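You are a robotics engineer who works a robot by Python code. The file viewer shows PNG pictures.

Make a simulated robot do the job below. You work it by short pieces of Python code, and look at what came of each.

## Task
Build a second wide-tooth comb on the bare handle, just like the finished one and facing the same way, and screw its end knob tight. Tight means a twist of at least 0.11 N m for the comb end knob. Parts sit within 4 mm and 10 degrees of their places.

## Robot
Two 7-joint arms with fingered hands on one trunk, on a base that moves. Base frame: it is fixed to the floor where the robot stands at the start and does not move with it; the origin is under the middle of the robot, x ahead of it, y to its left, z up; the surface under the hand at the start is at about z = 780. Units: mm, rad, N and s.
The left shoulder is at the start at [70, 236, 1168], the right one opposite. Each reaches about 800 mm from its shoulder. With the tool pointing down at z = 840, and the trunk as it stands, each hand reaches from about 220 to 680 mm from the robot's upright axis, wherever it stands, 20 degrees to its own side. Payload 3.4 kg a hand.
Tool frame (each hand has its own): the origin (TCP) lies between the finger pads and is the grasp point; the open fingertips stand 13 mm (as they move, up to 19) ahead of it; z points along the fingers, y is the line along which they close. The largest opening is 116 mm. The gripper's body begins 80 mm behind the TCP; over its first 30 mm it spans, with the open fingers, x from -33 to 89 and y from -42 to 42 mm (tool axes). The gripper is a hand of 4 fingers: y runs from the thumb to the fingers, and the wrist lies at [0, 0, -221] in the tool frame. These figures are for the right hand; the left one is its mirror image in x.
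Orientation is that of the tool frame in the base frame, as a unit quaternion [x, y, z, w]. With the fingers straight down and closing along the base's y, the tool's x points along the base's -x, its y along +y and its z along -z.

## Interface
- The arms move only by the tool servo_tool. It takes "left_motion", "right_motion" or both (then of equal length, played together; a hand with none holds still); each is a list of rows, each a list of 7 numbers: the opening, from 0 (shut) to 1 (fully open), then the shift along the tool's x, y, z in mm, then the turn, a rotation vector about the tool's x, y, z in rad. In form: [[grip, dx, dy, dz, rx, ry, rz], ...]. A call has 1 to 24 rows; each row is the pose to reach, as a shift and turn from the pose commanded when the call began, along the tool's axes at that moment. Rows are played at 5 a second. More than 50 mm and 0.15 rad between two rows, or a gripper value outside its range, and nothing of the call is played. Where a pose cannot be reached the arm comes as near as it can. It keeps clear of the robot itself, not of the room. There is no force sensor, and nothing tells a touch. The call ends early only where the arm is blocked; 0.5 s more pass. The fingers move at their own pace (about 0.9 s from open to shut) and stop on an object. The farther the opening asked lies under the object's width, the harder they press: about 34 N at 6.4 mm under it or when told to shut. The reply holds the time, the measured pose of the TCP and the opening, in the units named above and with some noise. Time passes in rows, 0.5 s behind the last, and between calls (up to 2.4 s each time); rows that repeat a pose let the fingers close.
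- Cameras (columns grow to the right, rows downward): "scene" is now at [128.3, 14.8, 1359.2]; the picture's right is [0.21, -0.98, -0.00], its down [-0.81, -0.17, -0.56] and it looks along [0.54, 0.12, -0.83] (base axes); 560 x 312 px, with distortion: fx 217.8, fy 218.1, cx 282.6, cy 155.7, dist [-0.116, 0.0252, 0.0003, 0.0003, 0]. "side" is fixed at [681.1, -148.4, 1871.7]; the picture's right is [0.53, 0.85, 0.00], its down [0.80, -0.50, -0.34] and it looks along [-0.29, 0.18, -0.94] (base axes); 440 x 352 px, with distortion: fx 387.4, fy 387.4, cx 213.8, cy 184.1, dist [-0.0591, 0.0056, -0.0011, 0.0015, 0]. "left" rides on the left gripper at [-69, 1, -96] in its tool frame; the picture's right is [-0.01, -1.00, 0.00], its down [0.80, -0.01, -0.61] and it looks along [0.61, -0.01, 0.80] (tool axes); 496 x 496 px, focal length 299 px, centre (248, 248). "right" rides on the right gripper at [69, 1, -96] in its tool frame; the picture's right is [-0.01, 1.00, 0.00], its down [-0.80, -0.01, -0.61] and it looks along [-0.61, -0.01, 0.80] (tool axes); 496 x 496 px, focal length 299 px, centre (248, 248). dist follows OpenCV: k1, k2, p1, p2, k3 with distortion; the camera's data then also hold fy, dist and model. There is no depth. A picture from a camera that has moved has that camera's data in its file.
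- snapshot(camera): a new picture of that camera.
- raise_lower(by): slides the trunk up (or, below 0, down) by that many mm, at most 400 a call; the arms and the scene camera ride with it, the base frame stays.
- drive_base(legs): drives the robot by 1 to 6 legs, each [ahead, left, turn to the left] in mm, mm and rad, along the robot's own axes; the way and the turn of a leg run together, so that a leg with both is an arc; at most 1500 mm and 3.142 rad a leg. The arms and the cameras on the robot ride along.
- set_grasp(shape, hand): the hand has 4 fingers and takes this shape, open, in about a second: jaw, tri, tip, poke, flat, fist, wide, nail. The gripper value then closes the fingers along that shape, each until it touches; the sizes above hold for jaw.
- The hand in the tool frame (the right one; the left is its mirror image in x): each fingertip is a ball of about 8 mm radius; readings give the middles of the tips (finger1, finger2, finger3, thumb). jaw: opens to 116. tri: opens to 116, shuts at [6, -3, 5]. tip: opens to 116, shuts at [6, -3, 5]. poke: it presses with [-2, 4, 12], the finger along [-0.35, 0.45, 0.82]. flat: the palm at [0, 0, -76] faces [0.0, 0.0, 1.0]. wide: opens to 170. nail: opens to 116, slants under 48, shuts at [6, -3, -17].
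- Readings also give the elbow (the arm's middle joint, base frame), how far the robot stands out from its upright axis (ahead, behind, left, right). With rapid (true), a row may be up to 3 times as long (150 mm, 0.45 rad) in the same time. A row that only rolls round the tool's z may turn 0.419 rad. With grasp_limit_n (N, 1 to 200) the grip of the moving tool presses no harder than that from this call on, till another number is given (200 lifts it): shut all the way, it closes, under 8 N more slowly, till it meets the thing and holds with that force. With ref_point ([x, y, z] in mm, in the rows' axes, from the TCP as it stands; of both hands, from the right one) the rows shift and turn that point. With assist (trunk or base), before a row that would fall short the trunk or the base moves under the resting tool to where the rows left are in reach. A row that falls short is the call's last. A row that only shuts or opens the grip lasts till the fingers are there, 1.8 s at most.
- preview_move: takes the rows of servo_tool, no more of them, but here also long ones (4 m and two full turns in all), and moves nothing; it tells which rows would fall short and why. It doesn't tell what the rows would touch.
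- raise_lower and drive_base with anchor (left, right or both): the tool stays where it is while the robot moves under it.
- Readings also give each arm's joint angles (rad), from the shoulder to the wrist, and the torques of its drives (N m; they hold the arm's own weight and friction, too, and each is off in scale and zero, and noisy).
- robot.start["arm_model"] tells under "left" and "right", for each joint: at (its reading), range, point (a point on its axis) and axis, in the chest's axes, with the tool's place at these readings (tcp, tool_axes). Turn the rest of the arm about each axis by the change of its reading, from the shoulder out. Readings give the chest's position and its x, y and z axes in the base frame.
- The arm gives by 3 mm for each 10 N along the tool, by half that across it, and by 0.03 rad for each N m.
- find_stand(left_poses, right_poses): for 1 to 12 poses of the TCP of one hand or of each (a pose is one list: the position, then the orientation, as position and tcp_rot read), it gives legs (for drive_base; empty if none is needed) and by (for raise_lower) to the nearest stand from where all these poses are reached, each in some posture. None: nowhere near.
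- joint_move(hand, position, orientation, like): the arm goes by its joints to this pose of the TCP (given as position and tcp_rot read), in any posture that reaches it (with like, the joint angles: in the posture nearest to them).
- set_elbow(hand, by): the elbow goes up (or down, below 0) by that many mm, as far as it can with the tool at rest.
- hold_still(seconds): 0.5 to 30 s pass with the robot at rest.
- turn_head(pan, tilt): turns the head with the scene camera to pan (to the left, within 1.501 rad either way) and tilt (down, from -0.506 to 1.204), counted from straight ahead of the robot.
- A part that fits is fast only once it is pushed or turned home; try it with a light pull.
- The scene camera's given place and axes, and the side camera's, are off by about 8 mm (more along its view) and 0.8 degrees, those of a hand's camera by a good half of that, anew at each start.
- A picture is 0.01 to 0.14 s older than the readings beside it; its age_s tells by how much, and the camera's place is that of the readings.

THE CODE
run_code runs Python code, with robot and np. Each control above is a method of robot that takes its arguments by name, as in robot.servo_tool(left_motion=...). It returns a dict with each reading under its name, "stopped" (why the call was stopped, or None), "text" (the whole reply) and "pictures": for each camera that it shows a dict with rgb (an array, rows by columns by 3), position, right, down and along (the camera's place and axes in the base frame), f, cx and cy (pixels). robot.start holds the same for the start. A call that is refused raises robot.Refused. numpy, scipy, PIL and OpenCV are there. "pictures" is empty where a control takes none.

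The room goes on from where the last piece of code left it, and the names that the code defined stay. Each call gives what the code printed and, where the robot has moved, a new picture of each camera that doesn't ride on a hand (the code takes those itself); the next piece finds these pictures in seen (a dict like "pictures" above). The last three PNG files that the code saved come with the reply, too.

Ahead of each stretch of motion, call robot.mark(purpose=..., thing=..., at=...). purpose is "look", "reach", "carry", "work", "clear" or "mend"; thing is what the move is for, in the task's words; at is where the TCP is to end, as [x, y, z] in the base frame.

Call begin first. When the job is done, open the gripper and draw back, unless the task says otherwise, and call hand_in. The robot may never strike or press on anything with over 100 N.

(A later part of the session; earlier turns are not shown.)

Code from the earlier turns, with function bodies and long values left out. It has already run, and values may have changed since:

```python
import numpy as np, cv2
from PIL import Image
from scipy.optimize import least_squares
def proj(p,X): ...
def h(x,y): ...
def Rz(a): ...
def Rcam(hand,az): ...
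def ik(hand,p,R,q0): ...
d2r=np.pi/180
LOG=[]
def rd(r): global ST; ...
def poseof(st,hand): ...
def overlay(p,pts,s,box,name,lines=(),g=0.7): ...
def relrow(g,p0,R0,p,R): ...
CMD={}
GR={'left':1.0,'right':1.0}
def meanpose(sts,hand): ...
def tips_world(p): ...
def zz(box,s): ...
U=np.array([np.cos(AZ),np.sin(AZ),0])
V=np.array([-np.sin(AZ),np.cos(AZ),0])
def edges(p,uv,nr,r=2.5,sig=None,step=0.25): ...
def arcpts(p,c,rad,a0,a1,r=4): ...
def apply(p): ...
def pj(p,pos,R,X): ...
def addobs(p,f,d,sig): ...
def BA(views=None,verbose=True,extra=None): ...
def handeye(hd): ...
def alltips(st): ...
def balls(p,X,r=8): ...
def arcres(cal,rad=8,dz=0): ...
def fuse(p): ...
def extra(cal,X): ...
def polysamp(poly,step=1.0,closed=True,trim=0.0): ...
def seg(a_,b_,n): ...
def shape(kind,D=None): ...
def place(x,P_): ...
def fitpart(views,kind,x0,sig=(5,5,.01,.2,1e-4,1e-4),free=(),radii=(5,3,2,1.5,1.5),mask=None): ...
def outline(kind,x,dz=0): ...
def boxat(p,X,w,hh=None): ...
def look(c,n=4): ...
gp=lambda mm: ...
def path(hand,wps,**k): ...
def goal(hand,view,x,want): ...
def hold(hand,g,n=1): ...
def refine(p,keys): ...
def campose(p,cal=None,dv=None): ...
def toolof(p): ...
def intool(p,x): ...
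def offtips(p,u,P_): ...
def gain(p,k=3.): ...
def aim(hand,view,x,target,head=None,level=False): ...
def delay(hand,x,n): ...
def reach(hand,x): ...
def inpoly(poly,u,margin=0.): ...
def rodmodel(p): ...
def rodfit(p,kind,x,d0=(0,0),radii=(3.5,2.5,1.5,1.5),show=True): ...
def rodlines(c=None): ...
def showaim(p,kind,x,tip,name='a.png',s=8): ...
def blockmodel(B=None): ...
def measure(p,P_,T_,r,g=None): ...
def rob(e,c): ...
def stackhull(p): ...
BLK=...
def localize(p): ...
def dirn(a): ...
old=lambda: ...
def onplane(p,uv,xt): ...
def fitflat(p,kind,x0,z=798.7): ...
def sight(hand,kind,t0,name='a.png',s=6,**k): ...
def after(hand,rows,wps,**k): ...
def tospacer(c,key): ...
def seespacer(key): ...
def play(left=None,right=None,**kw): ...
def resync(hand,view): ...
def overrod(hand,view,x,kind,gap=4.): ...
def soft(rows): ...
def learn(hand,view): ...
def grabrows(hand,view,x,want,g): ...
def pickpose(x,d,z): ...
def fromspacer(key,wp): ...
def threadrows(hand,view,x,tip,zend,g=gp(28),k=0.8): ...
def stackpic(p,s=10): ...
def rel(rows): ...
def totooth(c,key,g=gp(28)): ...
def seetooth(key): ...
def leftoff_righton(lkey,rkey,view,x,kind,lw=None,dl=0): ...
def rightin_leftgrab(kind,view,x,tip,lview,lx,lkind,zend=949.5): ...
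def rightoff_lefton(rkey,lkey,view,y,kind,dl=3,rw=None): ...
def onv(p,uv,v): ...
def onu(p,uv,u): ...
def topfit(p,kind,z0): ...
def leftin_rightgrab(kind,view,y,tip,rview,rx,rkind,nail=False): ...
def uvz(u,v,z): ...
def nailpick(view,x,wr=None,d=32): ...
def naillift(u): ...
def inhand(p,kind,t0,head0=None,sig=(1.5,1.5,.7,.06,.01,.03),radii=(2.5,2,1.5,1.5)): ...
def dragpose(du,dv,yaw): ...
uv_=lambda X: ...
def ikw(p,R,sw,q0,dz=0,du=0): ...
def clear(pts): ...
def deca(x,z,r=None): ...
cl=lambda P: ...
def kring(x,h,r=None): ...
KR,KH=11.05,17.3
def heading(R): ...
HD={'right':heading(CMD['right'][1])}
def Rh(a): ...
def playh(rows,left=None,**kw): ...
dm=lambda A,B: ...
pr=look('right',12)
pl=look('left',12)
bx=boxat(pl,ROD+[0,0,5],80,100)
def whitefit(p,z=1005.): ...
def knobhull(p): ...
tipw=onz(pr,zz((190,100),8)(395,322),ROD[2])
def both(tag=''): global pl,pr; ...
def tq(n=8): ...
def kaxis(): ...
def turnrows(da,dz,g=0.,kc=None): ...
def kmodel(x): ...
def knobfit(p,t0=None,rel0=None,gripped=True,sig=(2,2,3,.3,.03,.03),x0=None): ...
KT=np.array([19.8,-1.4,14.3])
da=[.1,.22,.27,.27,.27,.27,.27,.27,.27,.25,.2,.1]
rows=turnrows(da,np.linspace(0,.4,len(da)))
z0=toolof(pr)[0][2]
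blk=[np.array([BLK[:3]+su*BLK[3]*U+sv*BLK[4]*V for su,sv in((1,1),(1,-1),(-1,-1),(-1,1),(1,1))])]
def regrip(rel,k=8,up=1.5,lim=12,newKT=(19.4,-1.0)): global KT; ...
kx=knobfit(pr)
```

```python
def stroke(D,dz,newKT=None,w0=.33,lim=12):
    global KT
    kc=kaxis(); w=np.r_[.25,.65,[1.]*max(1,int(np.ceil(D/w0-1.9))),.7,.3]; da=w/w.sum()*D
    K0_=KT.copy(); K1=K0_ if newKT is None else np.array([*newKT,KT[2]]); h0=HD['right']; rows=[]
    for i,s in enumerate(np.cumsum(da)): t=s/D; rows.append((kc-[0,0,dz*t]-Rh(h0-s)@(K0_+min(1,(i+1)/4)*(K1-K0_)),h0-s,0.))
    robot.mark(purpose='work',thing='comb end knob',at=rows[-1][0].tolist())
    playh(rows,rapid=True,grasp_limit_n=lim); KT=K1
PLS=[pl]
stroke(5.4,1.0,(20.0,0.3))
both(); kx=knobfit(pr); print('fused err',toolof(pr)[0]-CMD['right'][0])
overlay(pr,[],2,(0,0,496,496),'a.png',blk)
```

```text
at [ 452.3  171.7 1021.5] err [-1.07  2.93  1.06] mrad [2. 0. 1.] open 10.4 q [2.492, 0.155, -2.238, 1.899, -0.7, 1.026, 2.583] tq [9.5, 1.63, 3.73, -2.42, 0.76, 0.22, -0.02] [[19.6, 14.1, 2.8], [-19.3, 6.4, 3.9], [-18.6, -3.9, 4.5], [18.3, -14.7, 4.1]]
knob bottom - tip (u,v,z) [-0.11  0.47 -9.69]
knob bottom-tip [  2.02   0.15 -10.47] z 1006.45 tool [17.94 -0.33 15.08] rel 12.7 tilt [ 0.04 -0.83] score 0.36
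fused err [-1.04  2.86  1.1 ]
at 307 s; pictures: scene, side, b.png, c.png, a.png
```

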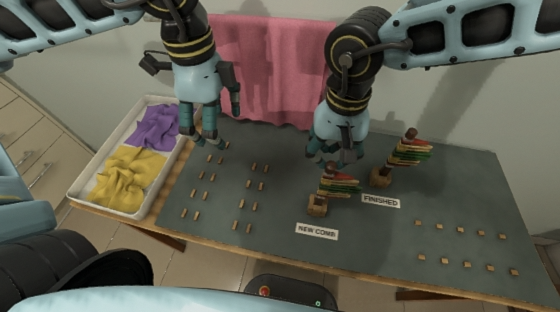

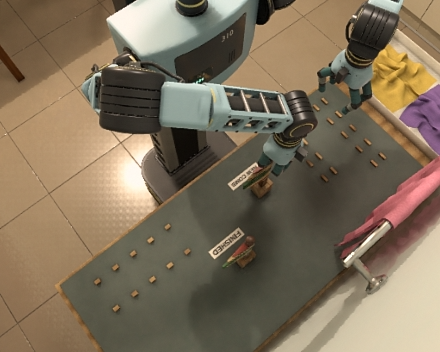

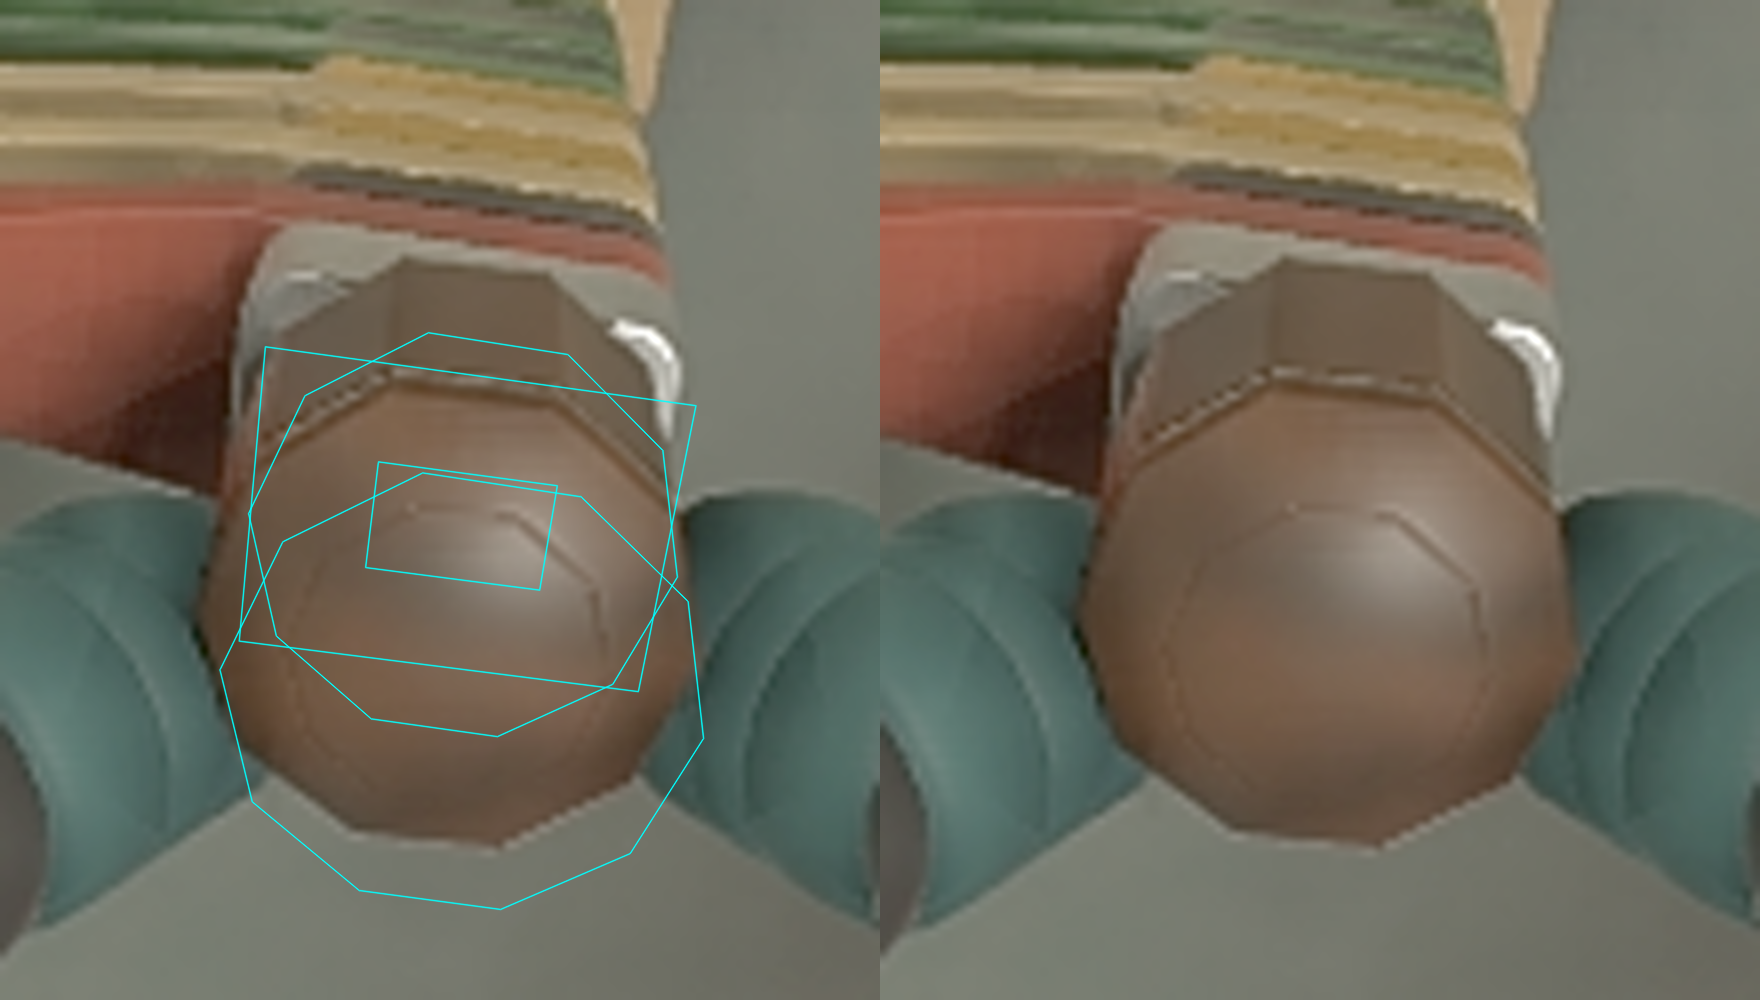

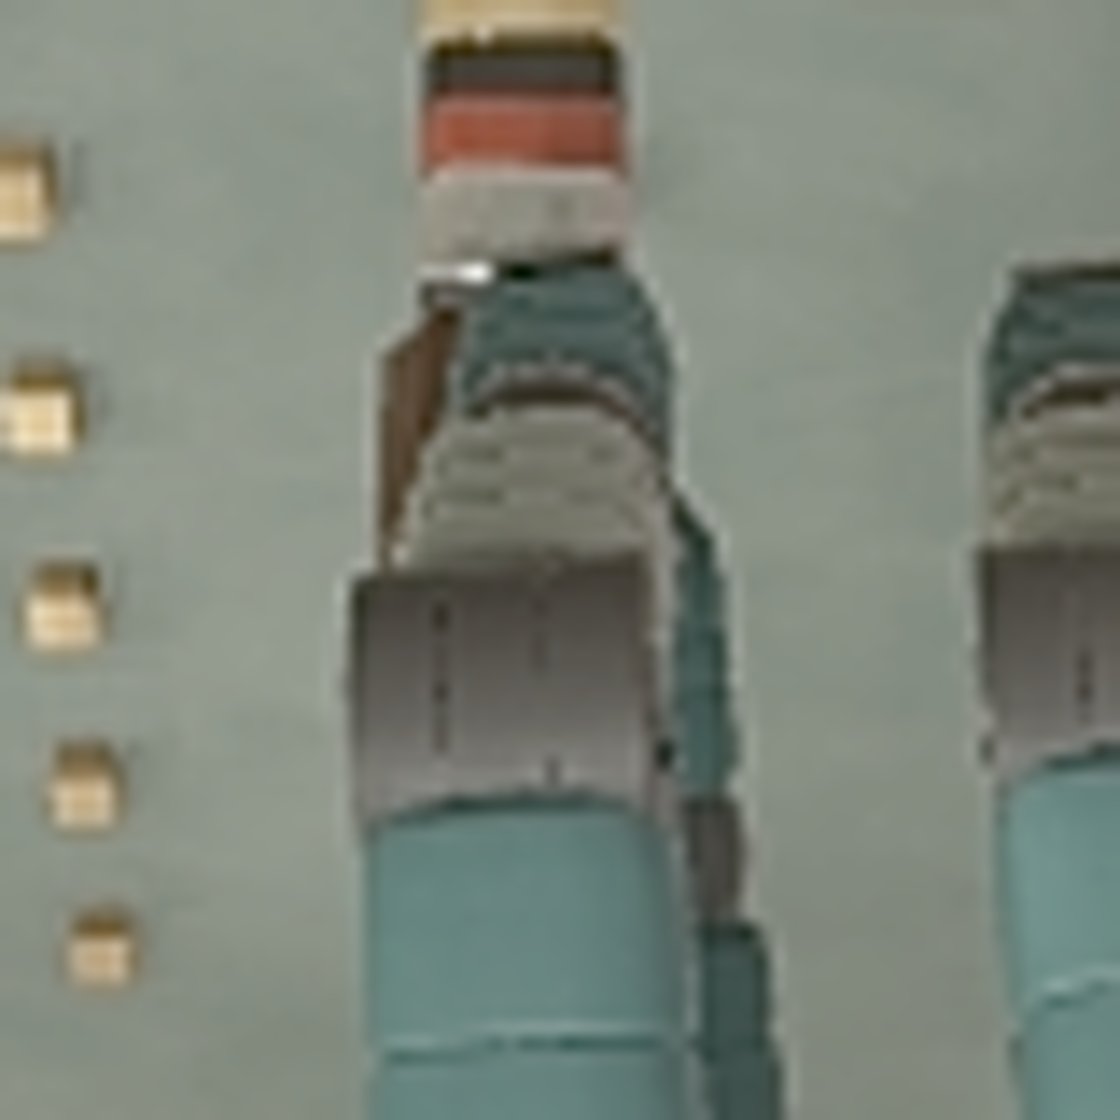

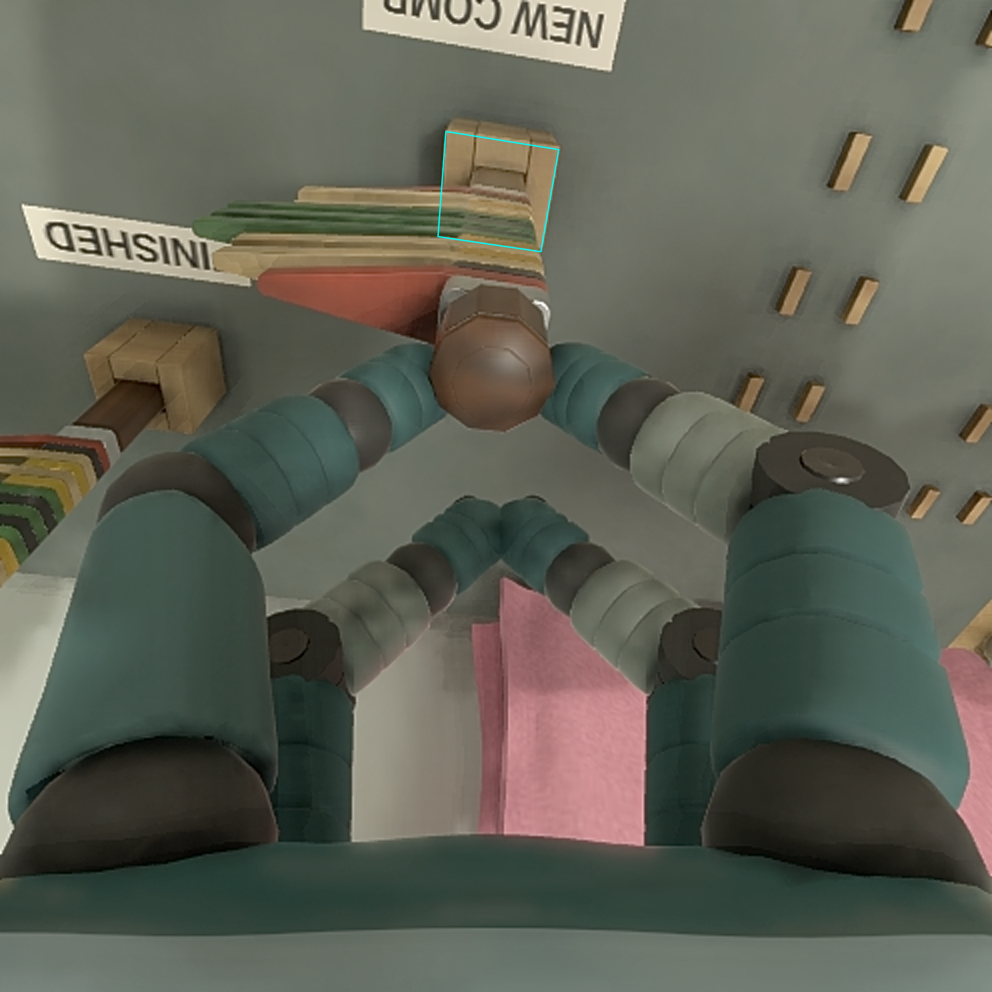

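```python
kx=knobfit(pr,t0=(24.3,-0.5,14))
for z in (1003.5,1005,1006.5):
    pass
overlay(pr,[],12,(205,125,290,225),'a.png',[cl(kring(kx,0)),cl(kring(kx,KH))],g=.6)
Image.fromarray(np.hstack([overlay(p_,[],6,(bx[0]-10,bx[1]-90,bx[2]+10,bx[3]-10),None,g=.6) for p_ in (PLS[0],pl)])).save('b.png')
ps=look('scene',10); overlay(ps,[],8,(295,115,445,225),'c.png')
for s in LOG[-8:]: print(s['t'],s['right_joint torques'],s['right_joint angles'][-1])
```

```text
knob bottom-tip [-3.92 -0.61 -9.06] z 1007.86 tool [23.93 -0.2  13.66] rel 12.0 tilt [0.26 0.66] score 0.87
287.2 [10.87, 0.04, 6.02, -1.18, 0.15, 0.0, -0.12] -2.662
288.4 [10.81, 0.75, 5.71, -0.83, 0.05, -0.04, -0.08] -2.625
289.6 [10.81, 0.39, 5.76, -0.81, 0.09, -0.02, -0.06] -2.62
290.5 [11.27, 0.89, 6.03, -0.93, 0.13, 0.06, -0.1] -2.621
293.7 [8.84, -0.07, 3.24, -1.01, 0.12, 0.03, -0.05] 0.066
296.6 [9.03, 1.63, 2.53, -2.68, 0.06, -0.06, -0.04] 2.457
302.5 [11.06, 0.18, 6.05, -0.74, 0.07, -0.09, -0.06] -2.485
306.9 [9.5, 1.63, 3.73, -2.42, 0.76, 0.22, -0.02] 2.583
at 307 s; pictures: a.png, b.png, c.png
```

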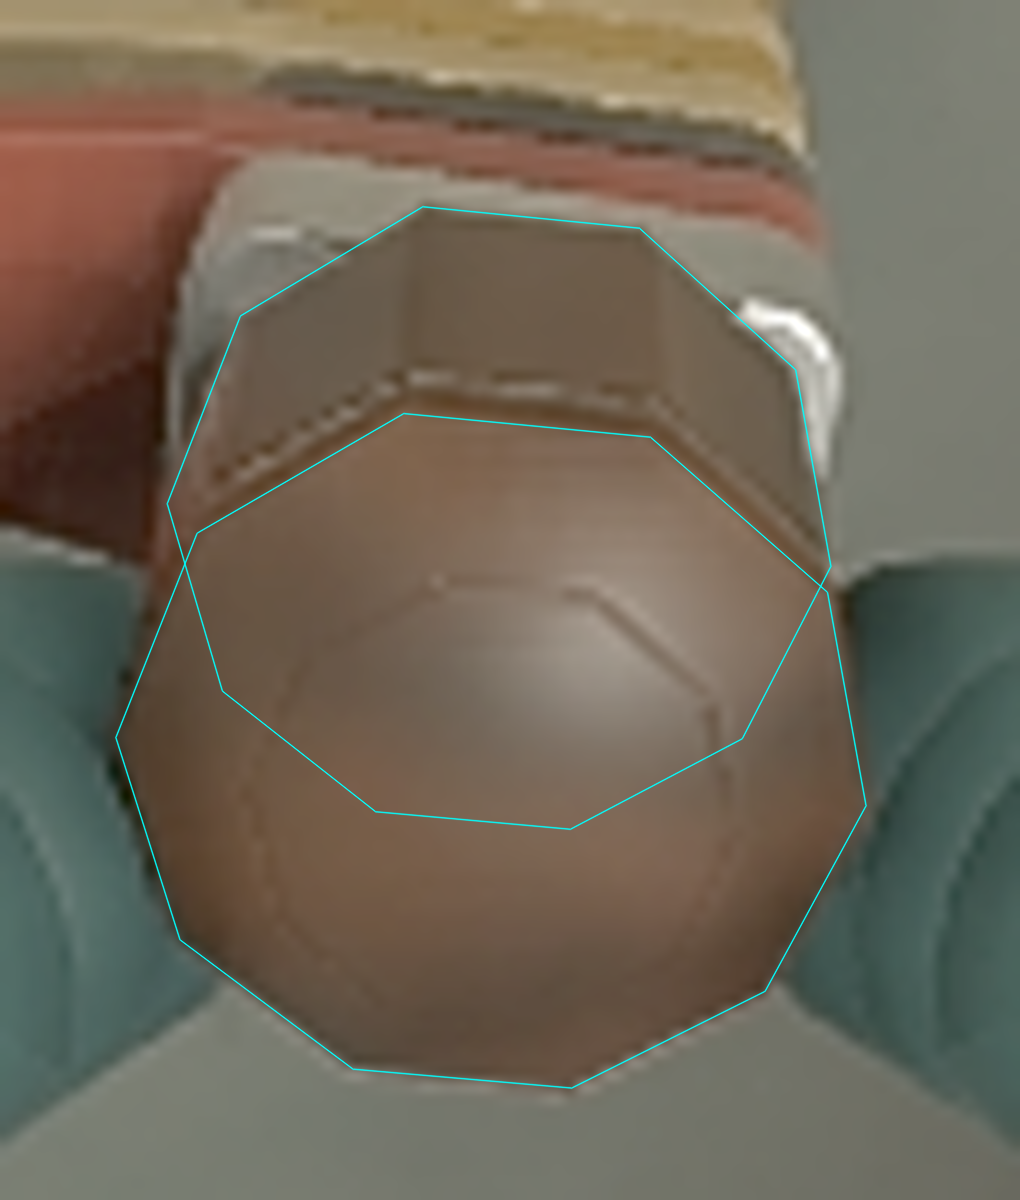

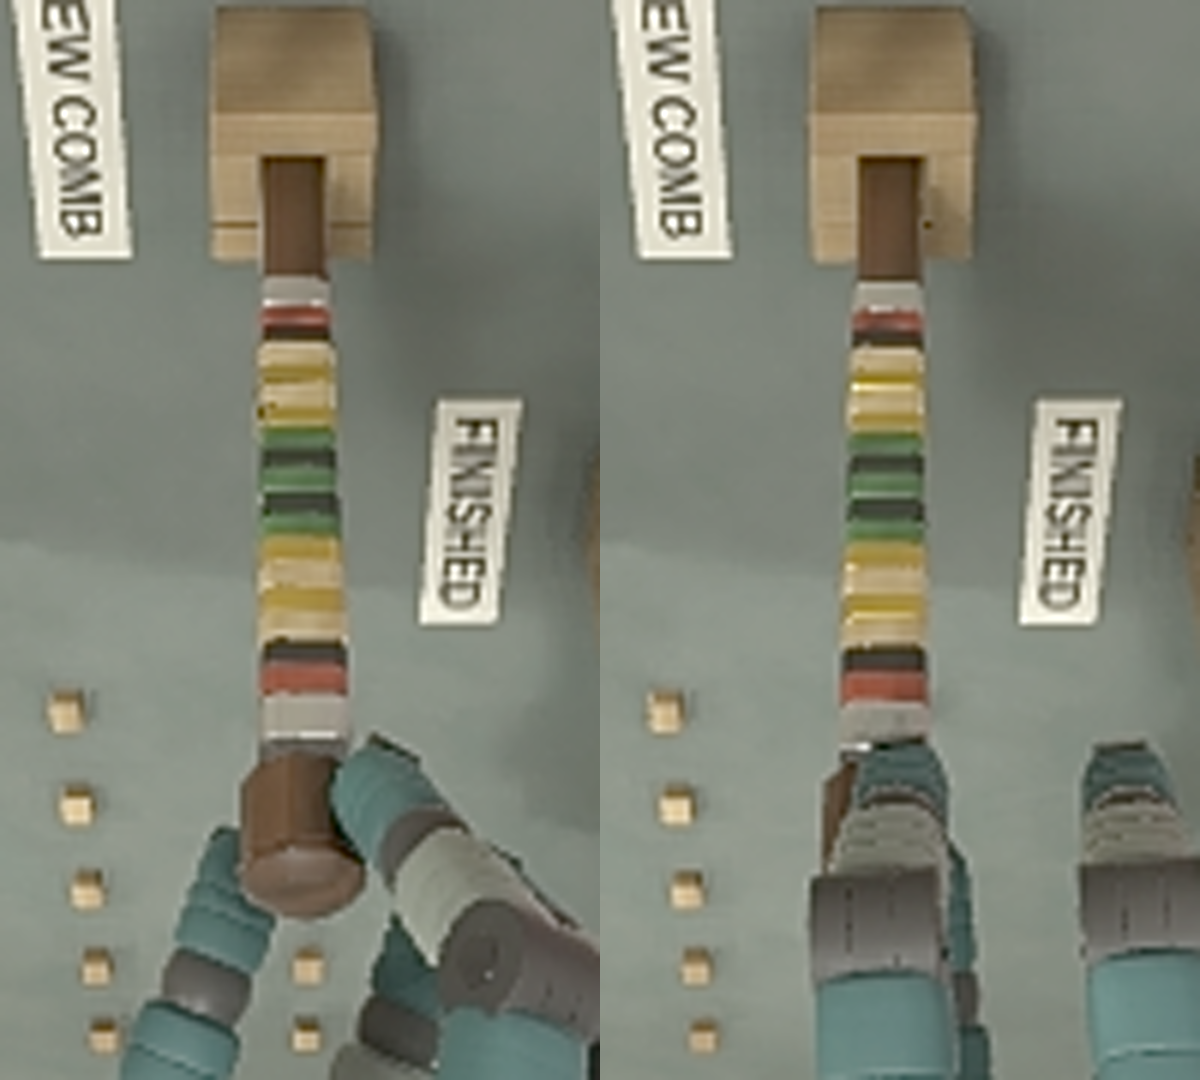

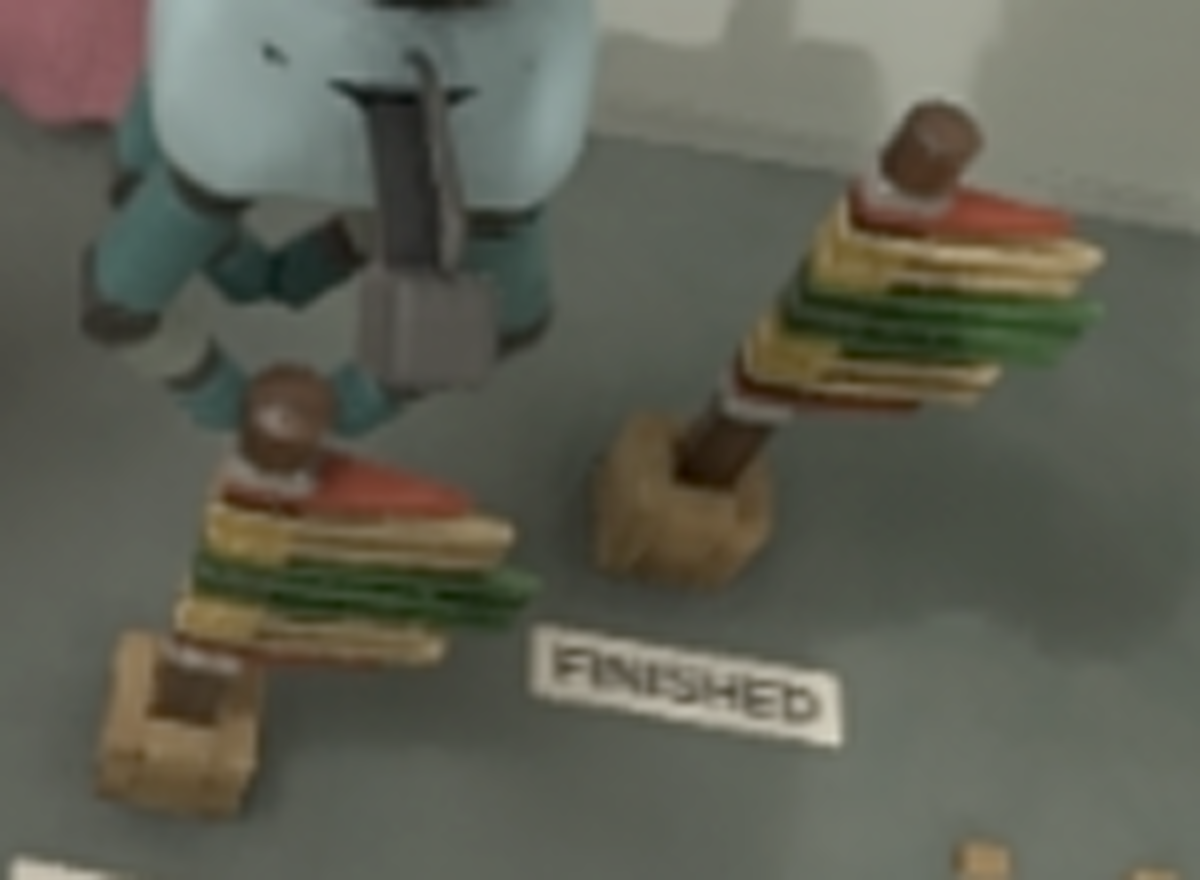

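```python
def windback(rel,k=8,up=1.0,newKT=(18.6,0.)):
    global KT
    kc=kaxis(); D=(rel+36*k)*d2r; w=np.r_[.3,.75,[1.]*max(1,int(np.ceil(D/.41-2.2))),.75,.4]; da=w/w.sum()*D
    K0_=KT.copy(); K1=np.array([*newKT,KT[2]]); g=gp(32); h0=HD['right']
    rows=[(CMD['right'][0],h0,g)]
    for s in np.cumsum(da): t=s/D; rows.append((kc+[0,0,up*min(1,3*t)]-Rh(h0+s)@(K0_+t*(K1-K0_)),h0+s,g))
    robot.mark(purpose='reach',thing='comb end knob',at=rows[-1][0].tolist())
    playh(rows,rapid=True); KT=K1
windback(12.0+0,k=8,up=0.6)
both(); kx=knobfit(pr,gripped=False); PLS.append(pl); print('fused err',toolof(pr)[0]-CMD['right'][0],np.degrees(HD['right']))
overlay(pr,[],12,(205,130,290,230),'b.png',[cl(kring(kx,0)),cl(kring(kx,KH))],g=.6)
```

```text
at [ 446.9  151.3 1021.9] err [-0.44  0.64  0.86] mrad [1. 2. 6.] open 32.6 q [1.861, 0.466, -1.623, 1.97, -1.304, 1.541, -2.323] tq [10.6, -0.16, 6.0, -1.14, 0.2, 0.09, -0.12] [[18.8, 24.5, 5.4], [-18.7, 22.7, 4.2], [-19.0, -23.4, 4.1], [17.4, -24.3, 4.3]]
knob bottom - tip (u,v,z) [-0.13 -0.92 -9.06]
knob bottom-tip [-0.51  0.61 -8.46] z 1008.45 tool [20.04  0.66 13.71] rel -0.5 tilt [-0.23 -0.95] score 0.81
fused err [-0.76  1.54  1.1 ] 135.69123505747905
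at 311 s; pictures: scene, side, c.png, b.png
```

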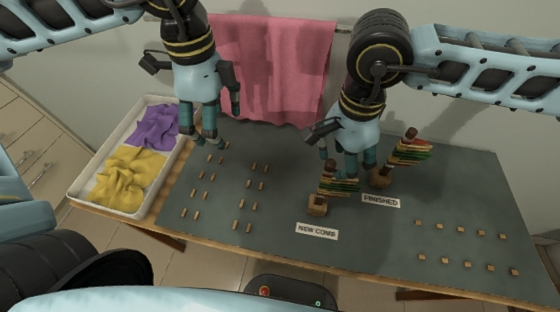

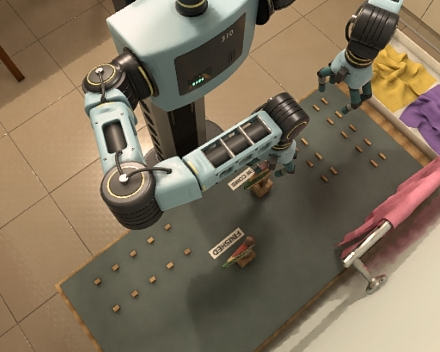

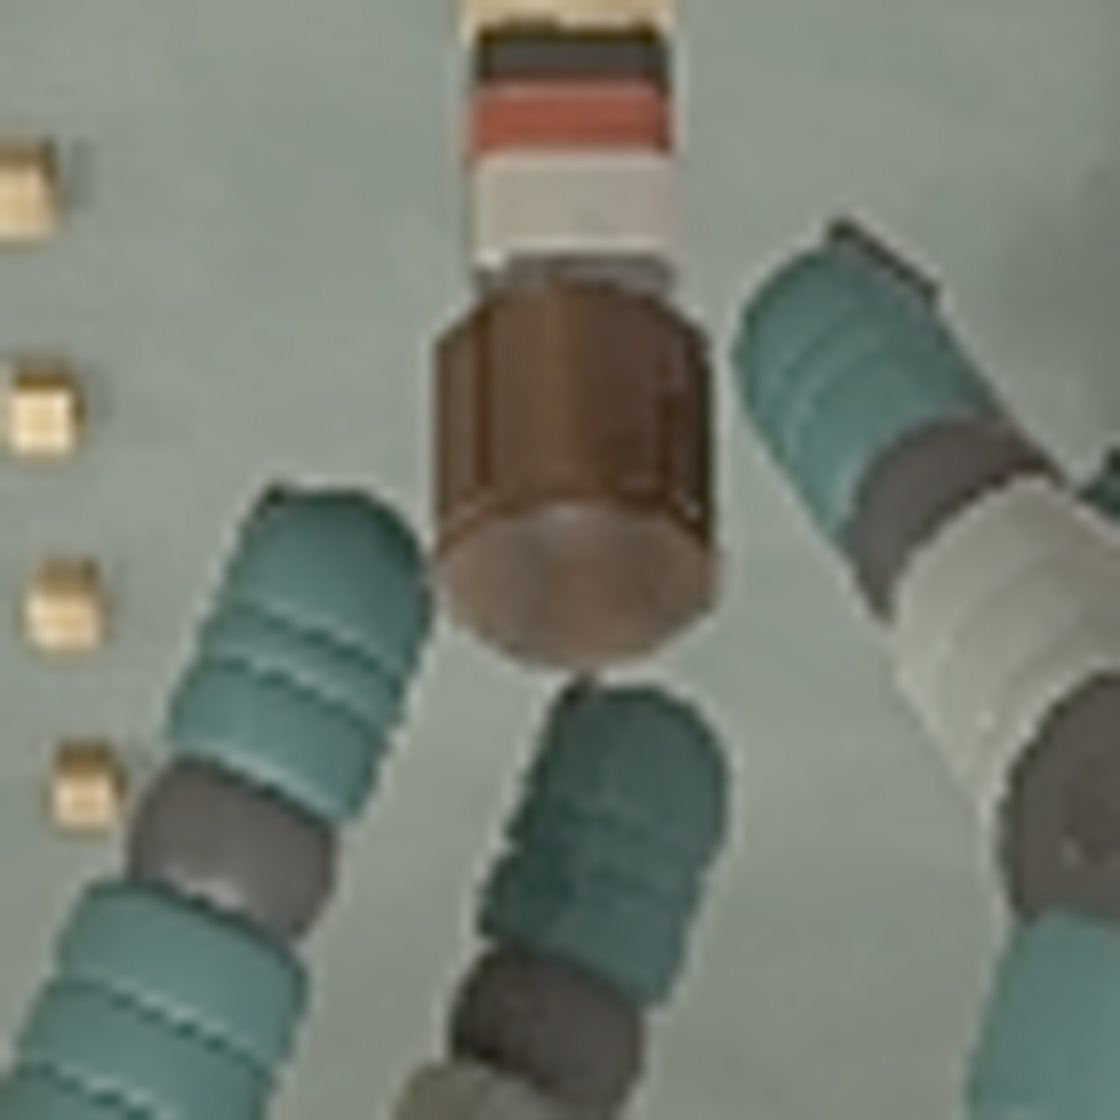

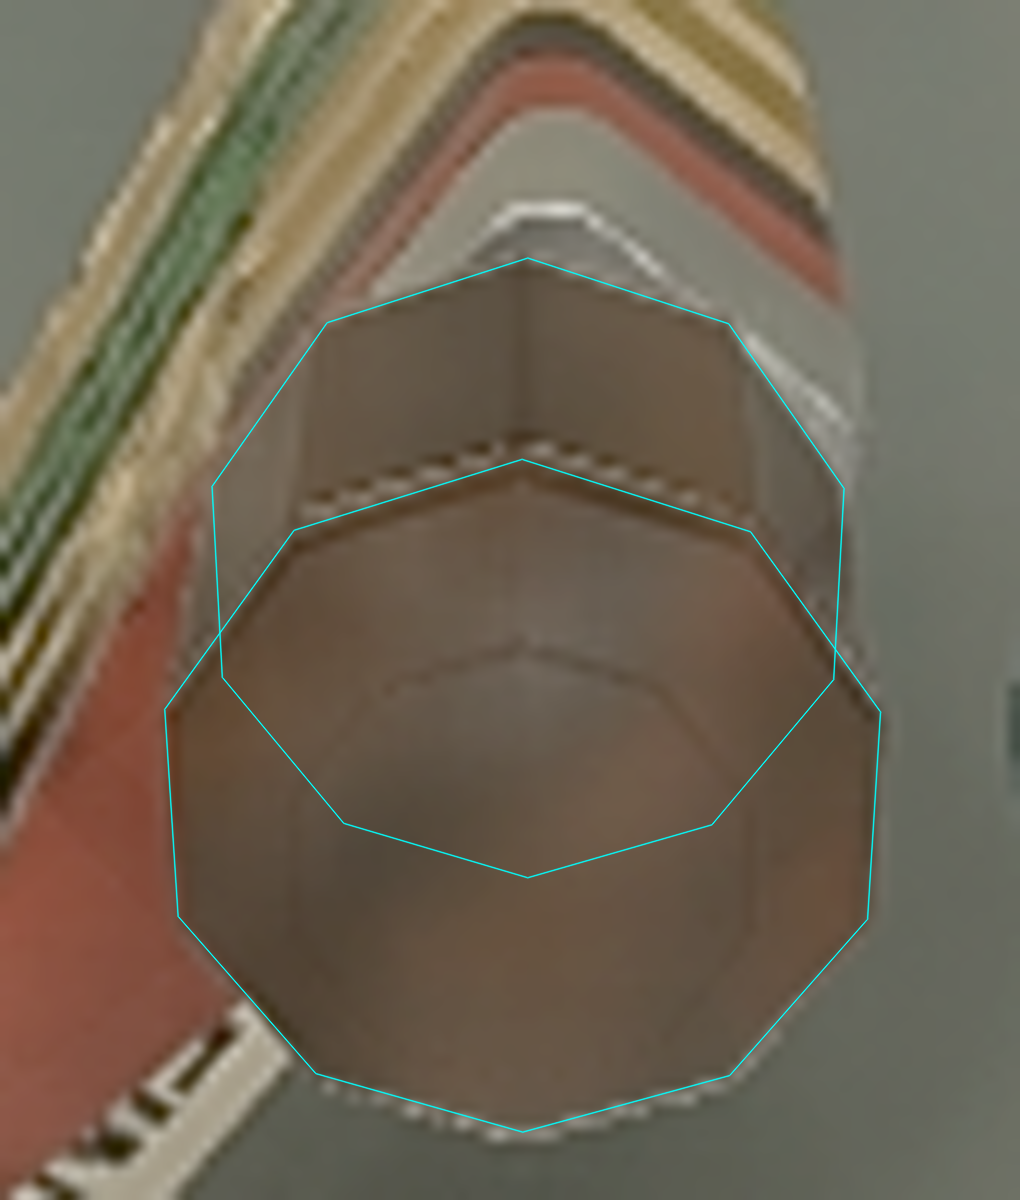

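```python
def closeturn(kx,D,dz,want=(18.5,0.1),w0=.34,lim=12,up=0.):
    global KT
    pm,Rm=toolof(pr); t=Rm.T@(kx[:3]-pm); KT=np.array([*want,KT[2]])
    p=CMD['right'][0]+CMD['right'][1]@np.array([t[0]-want[0],t[1]-want[1],0])+[0,0,up]; h0=HD['right']; kc=p+Rh(h0)@KT
    rows=[(p,h0,GR['right'])]+[(p,h0,0.)]*3
    w=np.r_[.25,.65,[1.]*max(1,int(np.ceil(D/w0-1.9))),.7,.3]; da=w/w.sum()*D
    rows+=[(kc-[0,0,dz*s/D]-Rh(h0-s)@KT,h0-s,0.) for s in np.cumsum(da)]
    print(len(rows),'axis',uv_(kc-tipw))
    robot.mark(purpose='work',thing='comb end knob',at=rows[-1][0].tolist())
    playh(rows,rapid=True,grasp_limit_n=lim)
closeturn(kx,5.45,0.9)
both(); kx=knobfit(pr,t0=(19.5,0,14)); print('fused err',toolof(pr)[0]-CMD['right'][0],np.degrees(HD['right']))
overlay(pr,[],12,(205,130,290,230),'b.png',[cl(kring(kx,0)),cl(kring(kx,KH))],g=.6)
```

```text
23 axis [  0.16  -0.95 -10.18]
at [ 450.6  167.9 1022.9] err [-1.34  1.76  2.76] mrad [0. 0. 2.] open 11.7 q [2.532, 0.136, -2.271, 1.911, -0.648, 1.0, 2.758] tq [10.2, 2.36, 3.02, -3.92, 0.27, 0.13, -0.05] [[19.1, 15.4, 3.7], [-19.0, 5.2, 3.9], [-19.3, -4.9, 4.4], [17.7, -16.4, 4.5]]
knob bottom - tip (u,v,z) [-0.93  1.29 -9.21]
knob bottom-tip [-0.55  0.87 -9.06] z 1007.85 tool [18.09 -0.3  14.15] rel 8.7 tilt [0.12 1.35] score 0.89
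fused err [-1.37  2.12  1.86] -176.57076328881948
at 317 s; pictures: scene, side, c.png, b.png
```

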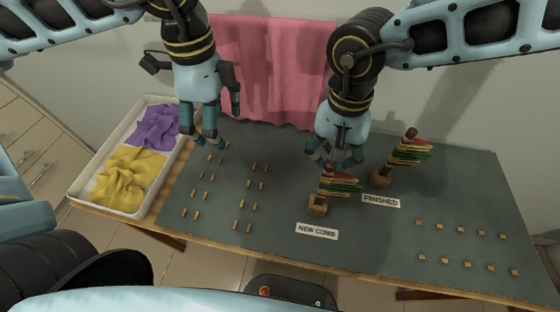

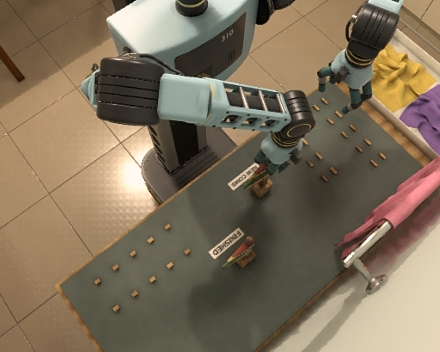

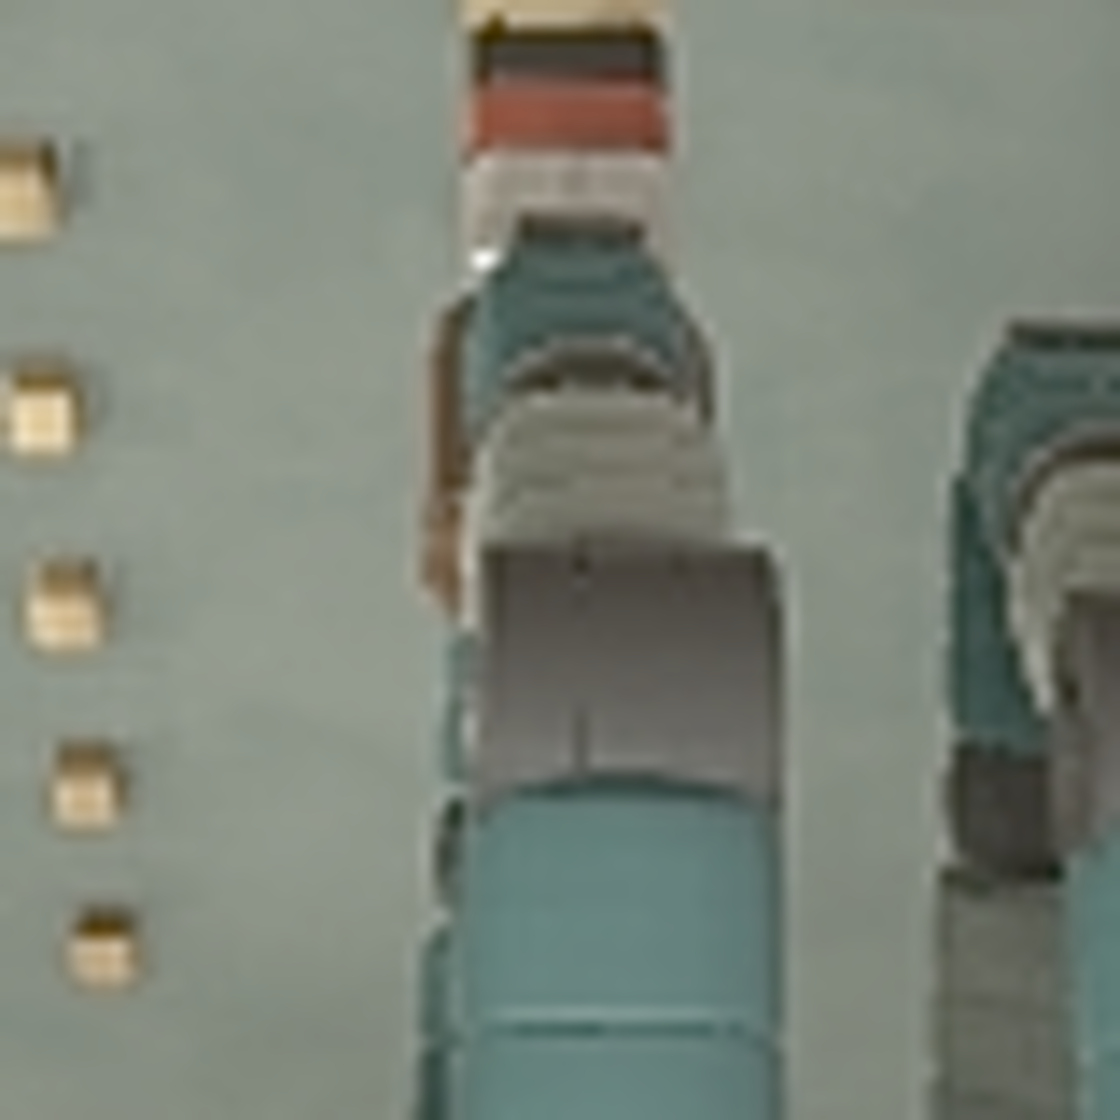

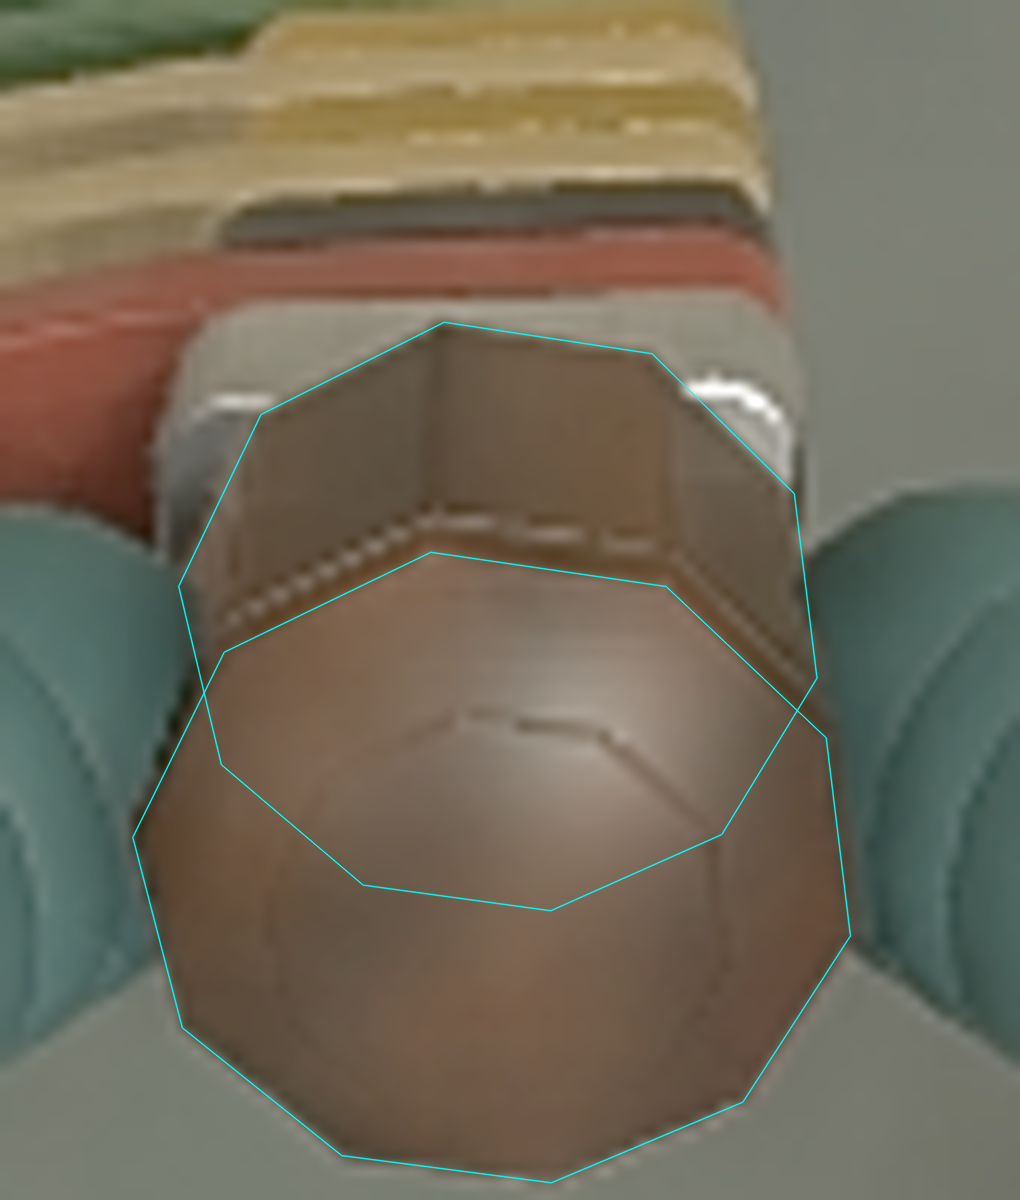

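```python
windback(8.7,k=9,up=0.6,newKT=(18.4,0.1))
both(); kx=knobfit(pr,gripped=False); PLS.append(pl); print('fused err',toolof(pr)[0]-CMD['right'][0],np.degrees(HD['right']))
overlay(pr,[],12,(205,130,290,230),'b.png',[cl(kring(kx,0)),cl(kring(kx,KH))],g=.6)
Image.fromarray(np.hstack([overlay(p_,[],16,(bx[0]+25,bx[1]+15,bx[0]+58,bx[1]+68),None,g=.6) for p_ in PLS[-3:]])).save('c.png')
```

```text
at [ 450.6  158.7 1021.4] err [0.35 1.11 0.66] mrad [0. 0. 6.] open 32.0 q [1.824, 0.443, -1.595, 1.946, -1.328, 1.566, -2.674] tq [11.01, 0.54, 6.02, -0.59, 0.1, 0.04, -0.13] [[19.4, 24.5, 4.7], [-19.2, 22.7, 4.0], [-19.2, -24.1, 4.2], [18.0, -23.6, 4.1]]
knob bottom - tip (u,v,z) [-0.4  -0.12 -9.52]
knob bottom-tip [-0.26 -0.1  -9.19] z 1007.72 tool [18.29  0.19 13.98] rel -0.2 tilt [-0.28 -0.81] score 0.86
fused err [-0.62  0.84  0.96] 156.1292367111806
at 322 s; pictures: scene, side, b.png, c.png
```

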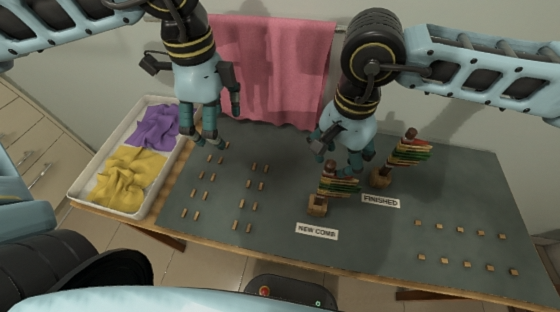

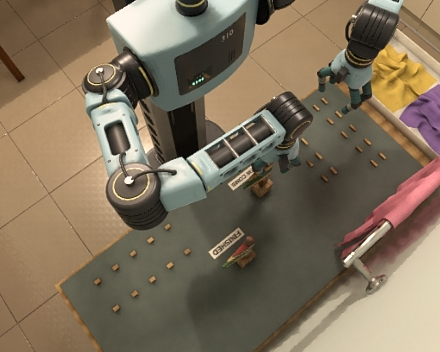

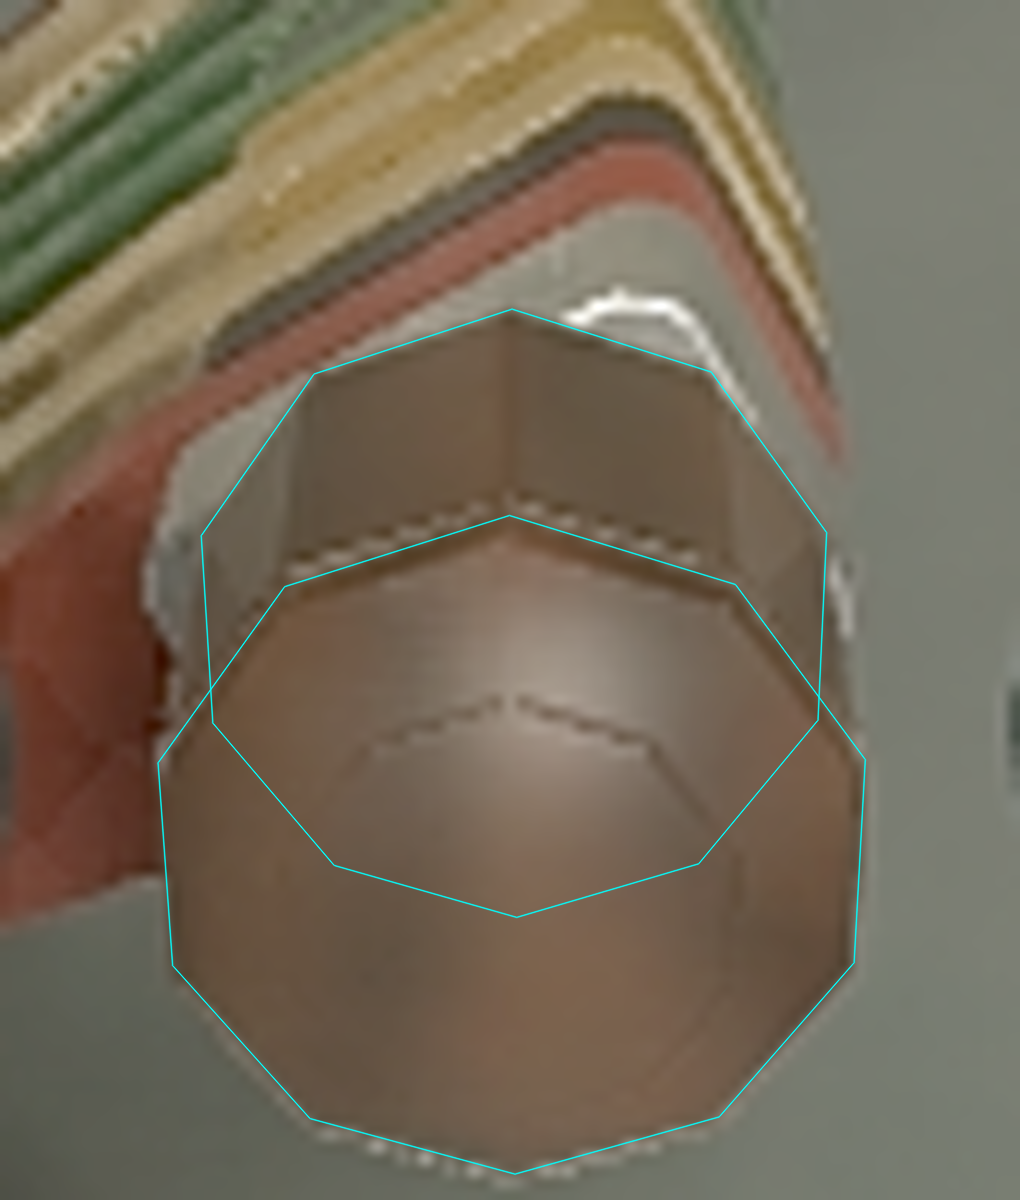

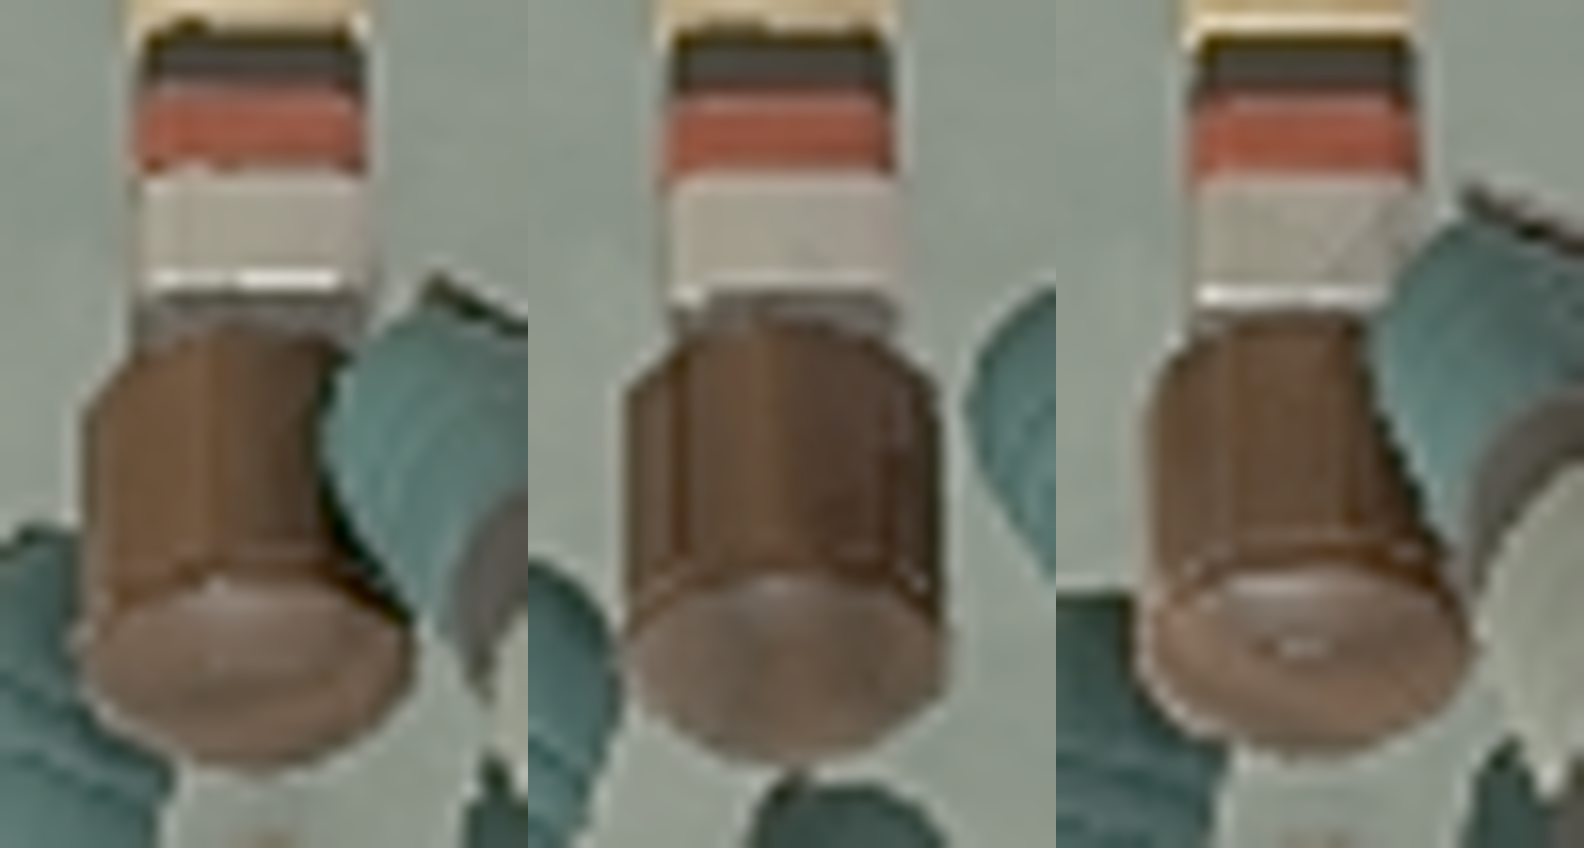

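```python
closeturn(kx,3.3,0.6,want=(18.6,0.1),w0=.32)
both(); kx=knobfit(pr,t0=(19,0,14)); print('fused err',toolof(pr)[0]-CMD['right'][0],np.degrees(HD['right']))
overlay(pr,[],12,(205,130,290,230),'b.png',[cl(kring(kx,0)),cl(kring(kx,KH))],g=.6)
```

```text
17 axis [  0.31  -0.93 -10.48]
at [ 416.7  177.1 1020.9] err [-1.35  1.73  0.76] mrad [-4.  1.  3.] open 10.2 q [2.15, 0.325, -1.859, 1.986, -1.089, 1.295, 0.642] tq [11.16, 1.09, 5.55, -2.52, 0.21, 0.16, -0.03] [[18.6, 17.2, 3.9], [-18.9, 5.2, 5.0], [-18.6, -5.3, 4.0], [19.6, -14.6, 4.2]]
knob bottom - tip (u,v,z) [  0.04   0.46 -10.58]
knob bottom-tip [ 0.14 -0.64 -9.15] z 1007.76 tool [19.38  0.88 12.87] rel -14.6 tilt [-0.39  0.71] score 0.81
fused err [-0.44  1.34  0.49] -32.94683568199101
at 326 s; pictures: scene, side, c.png, b.png
```

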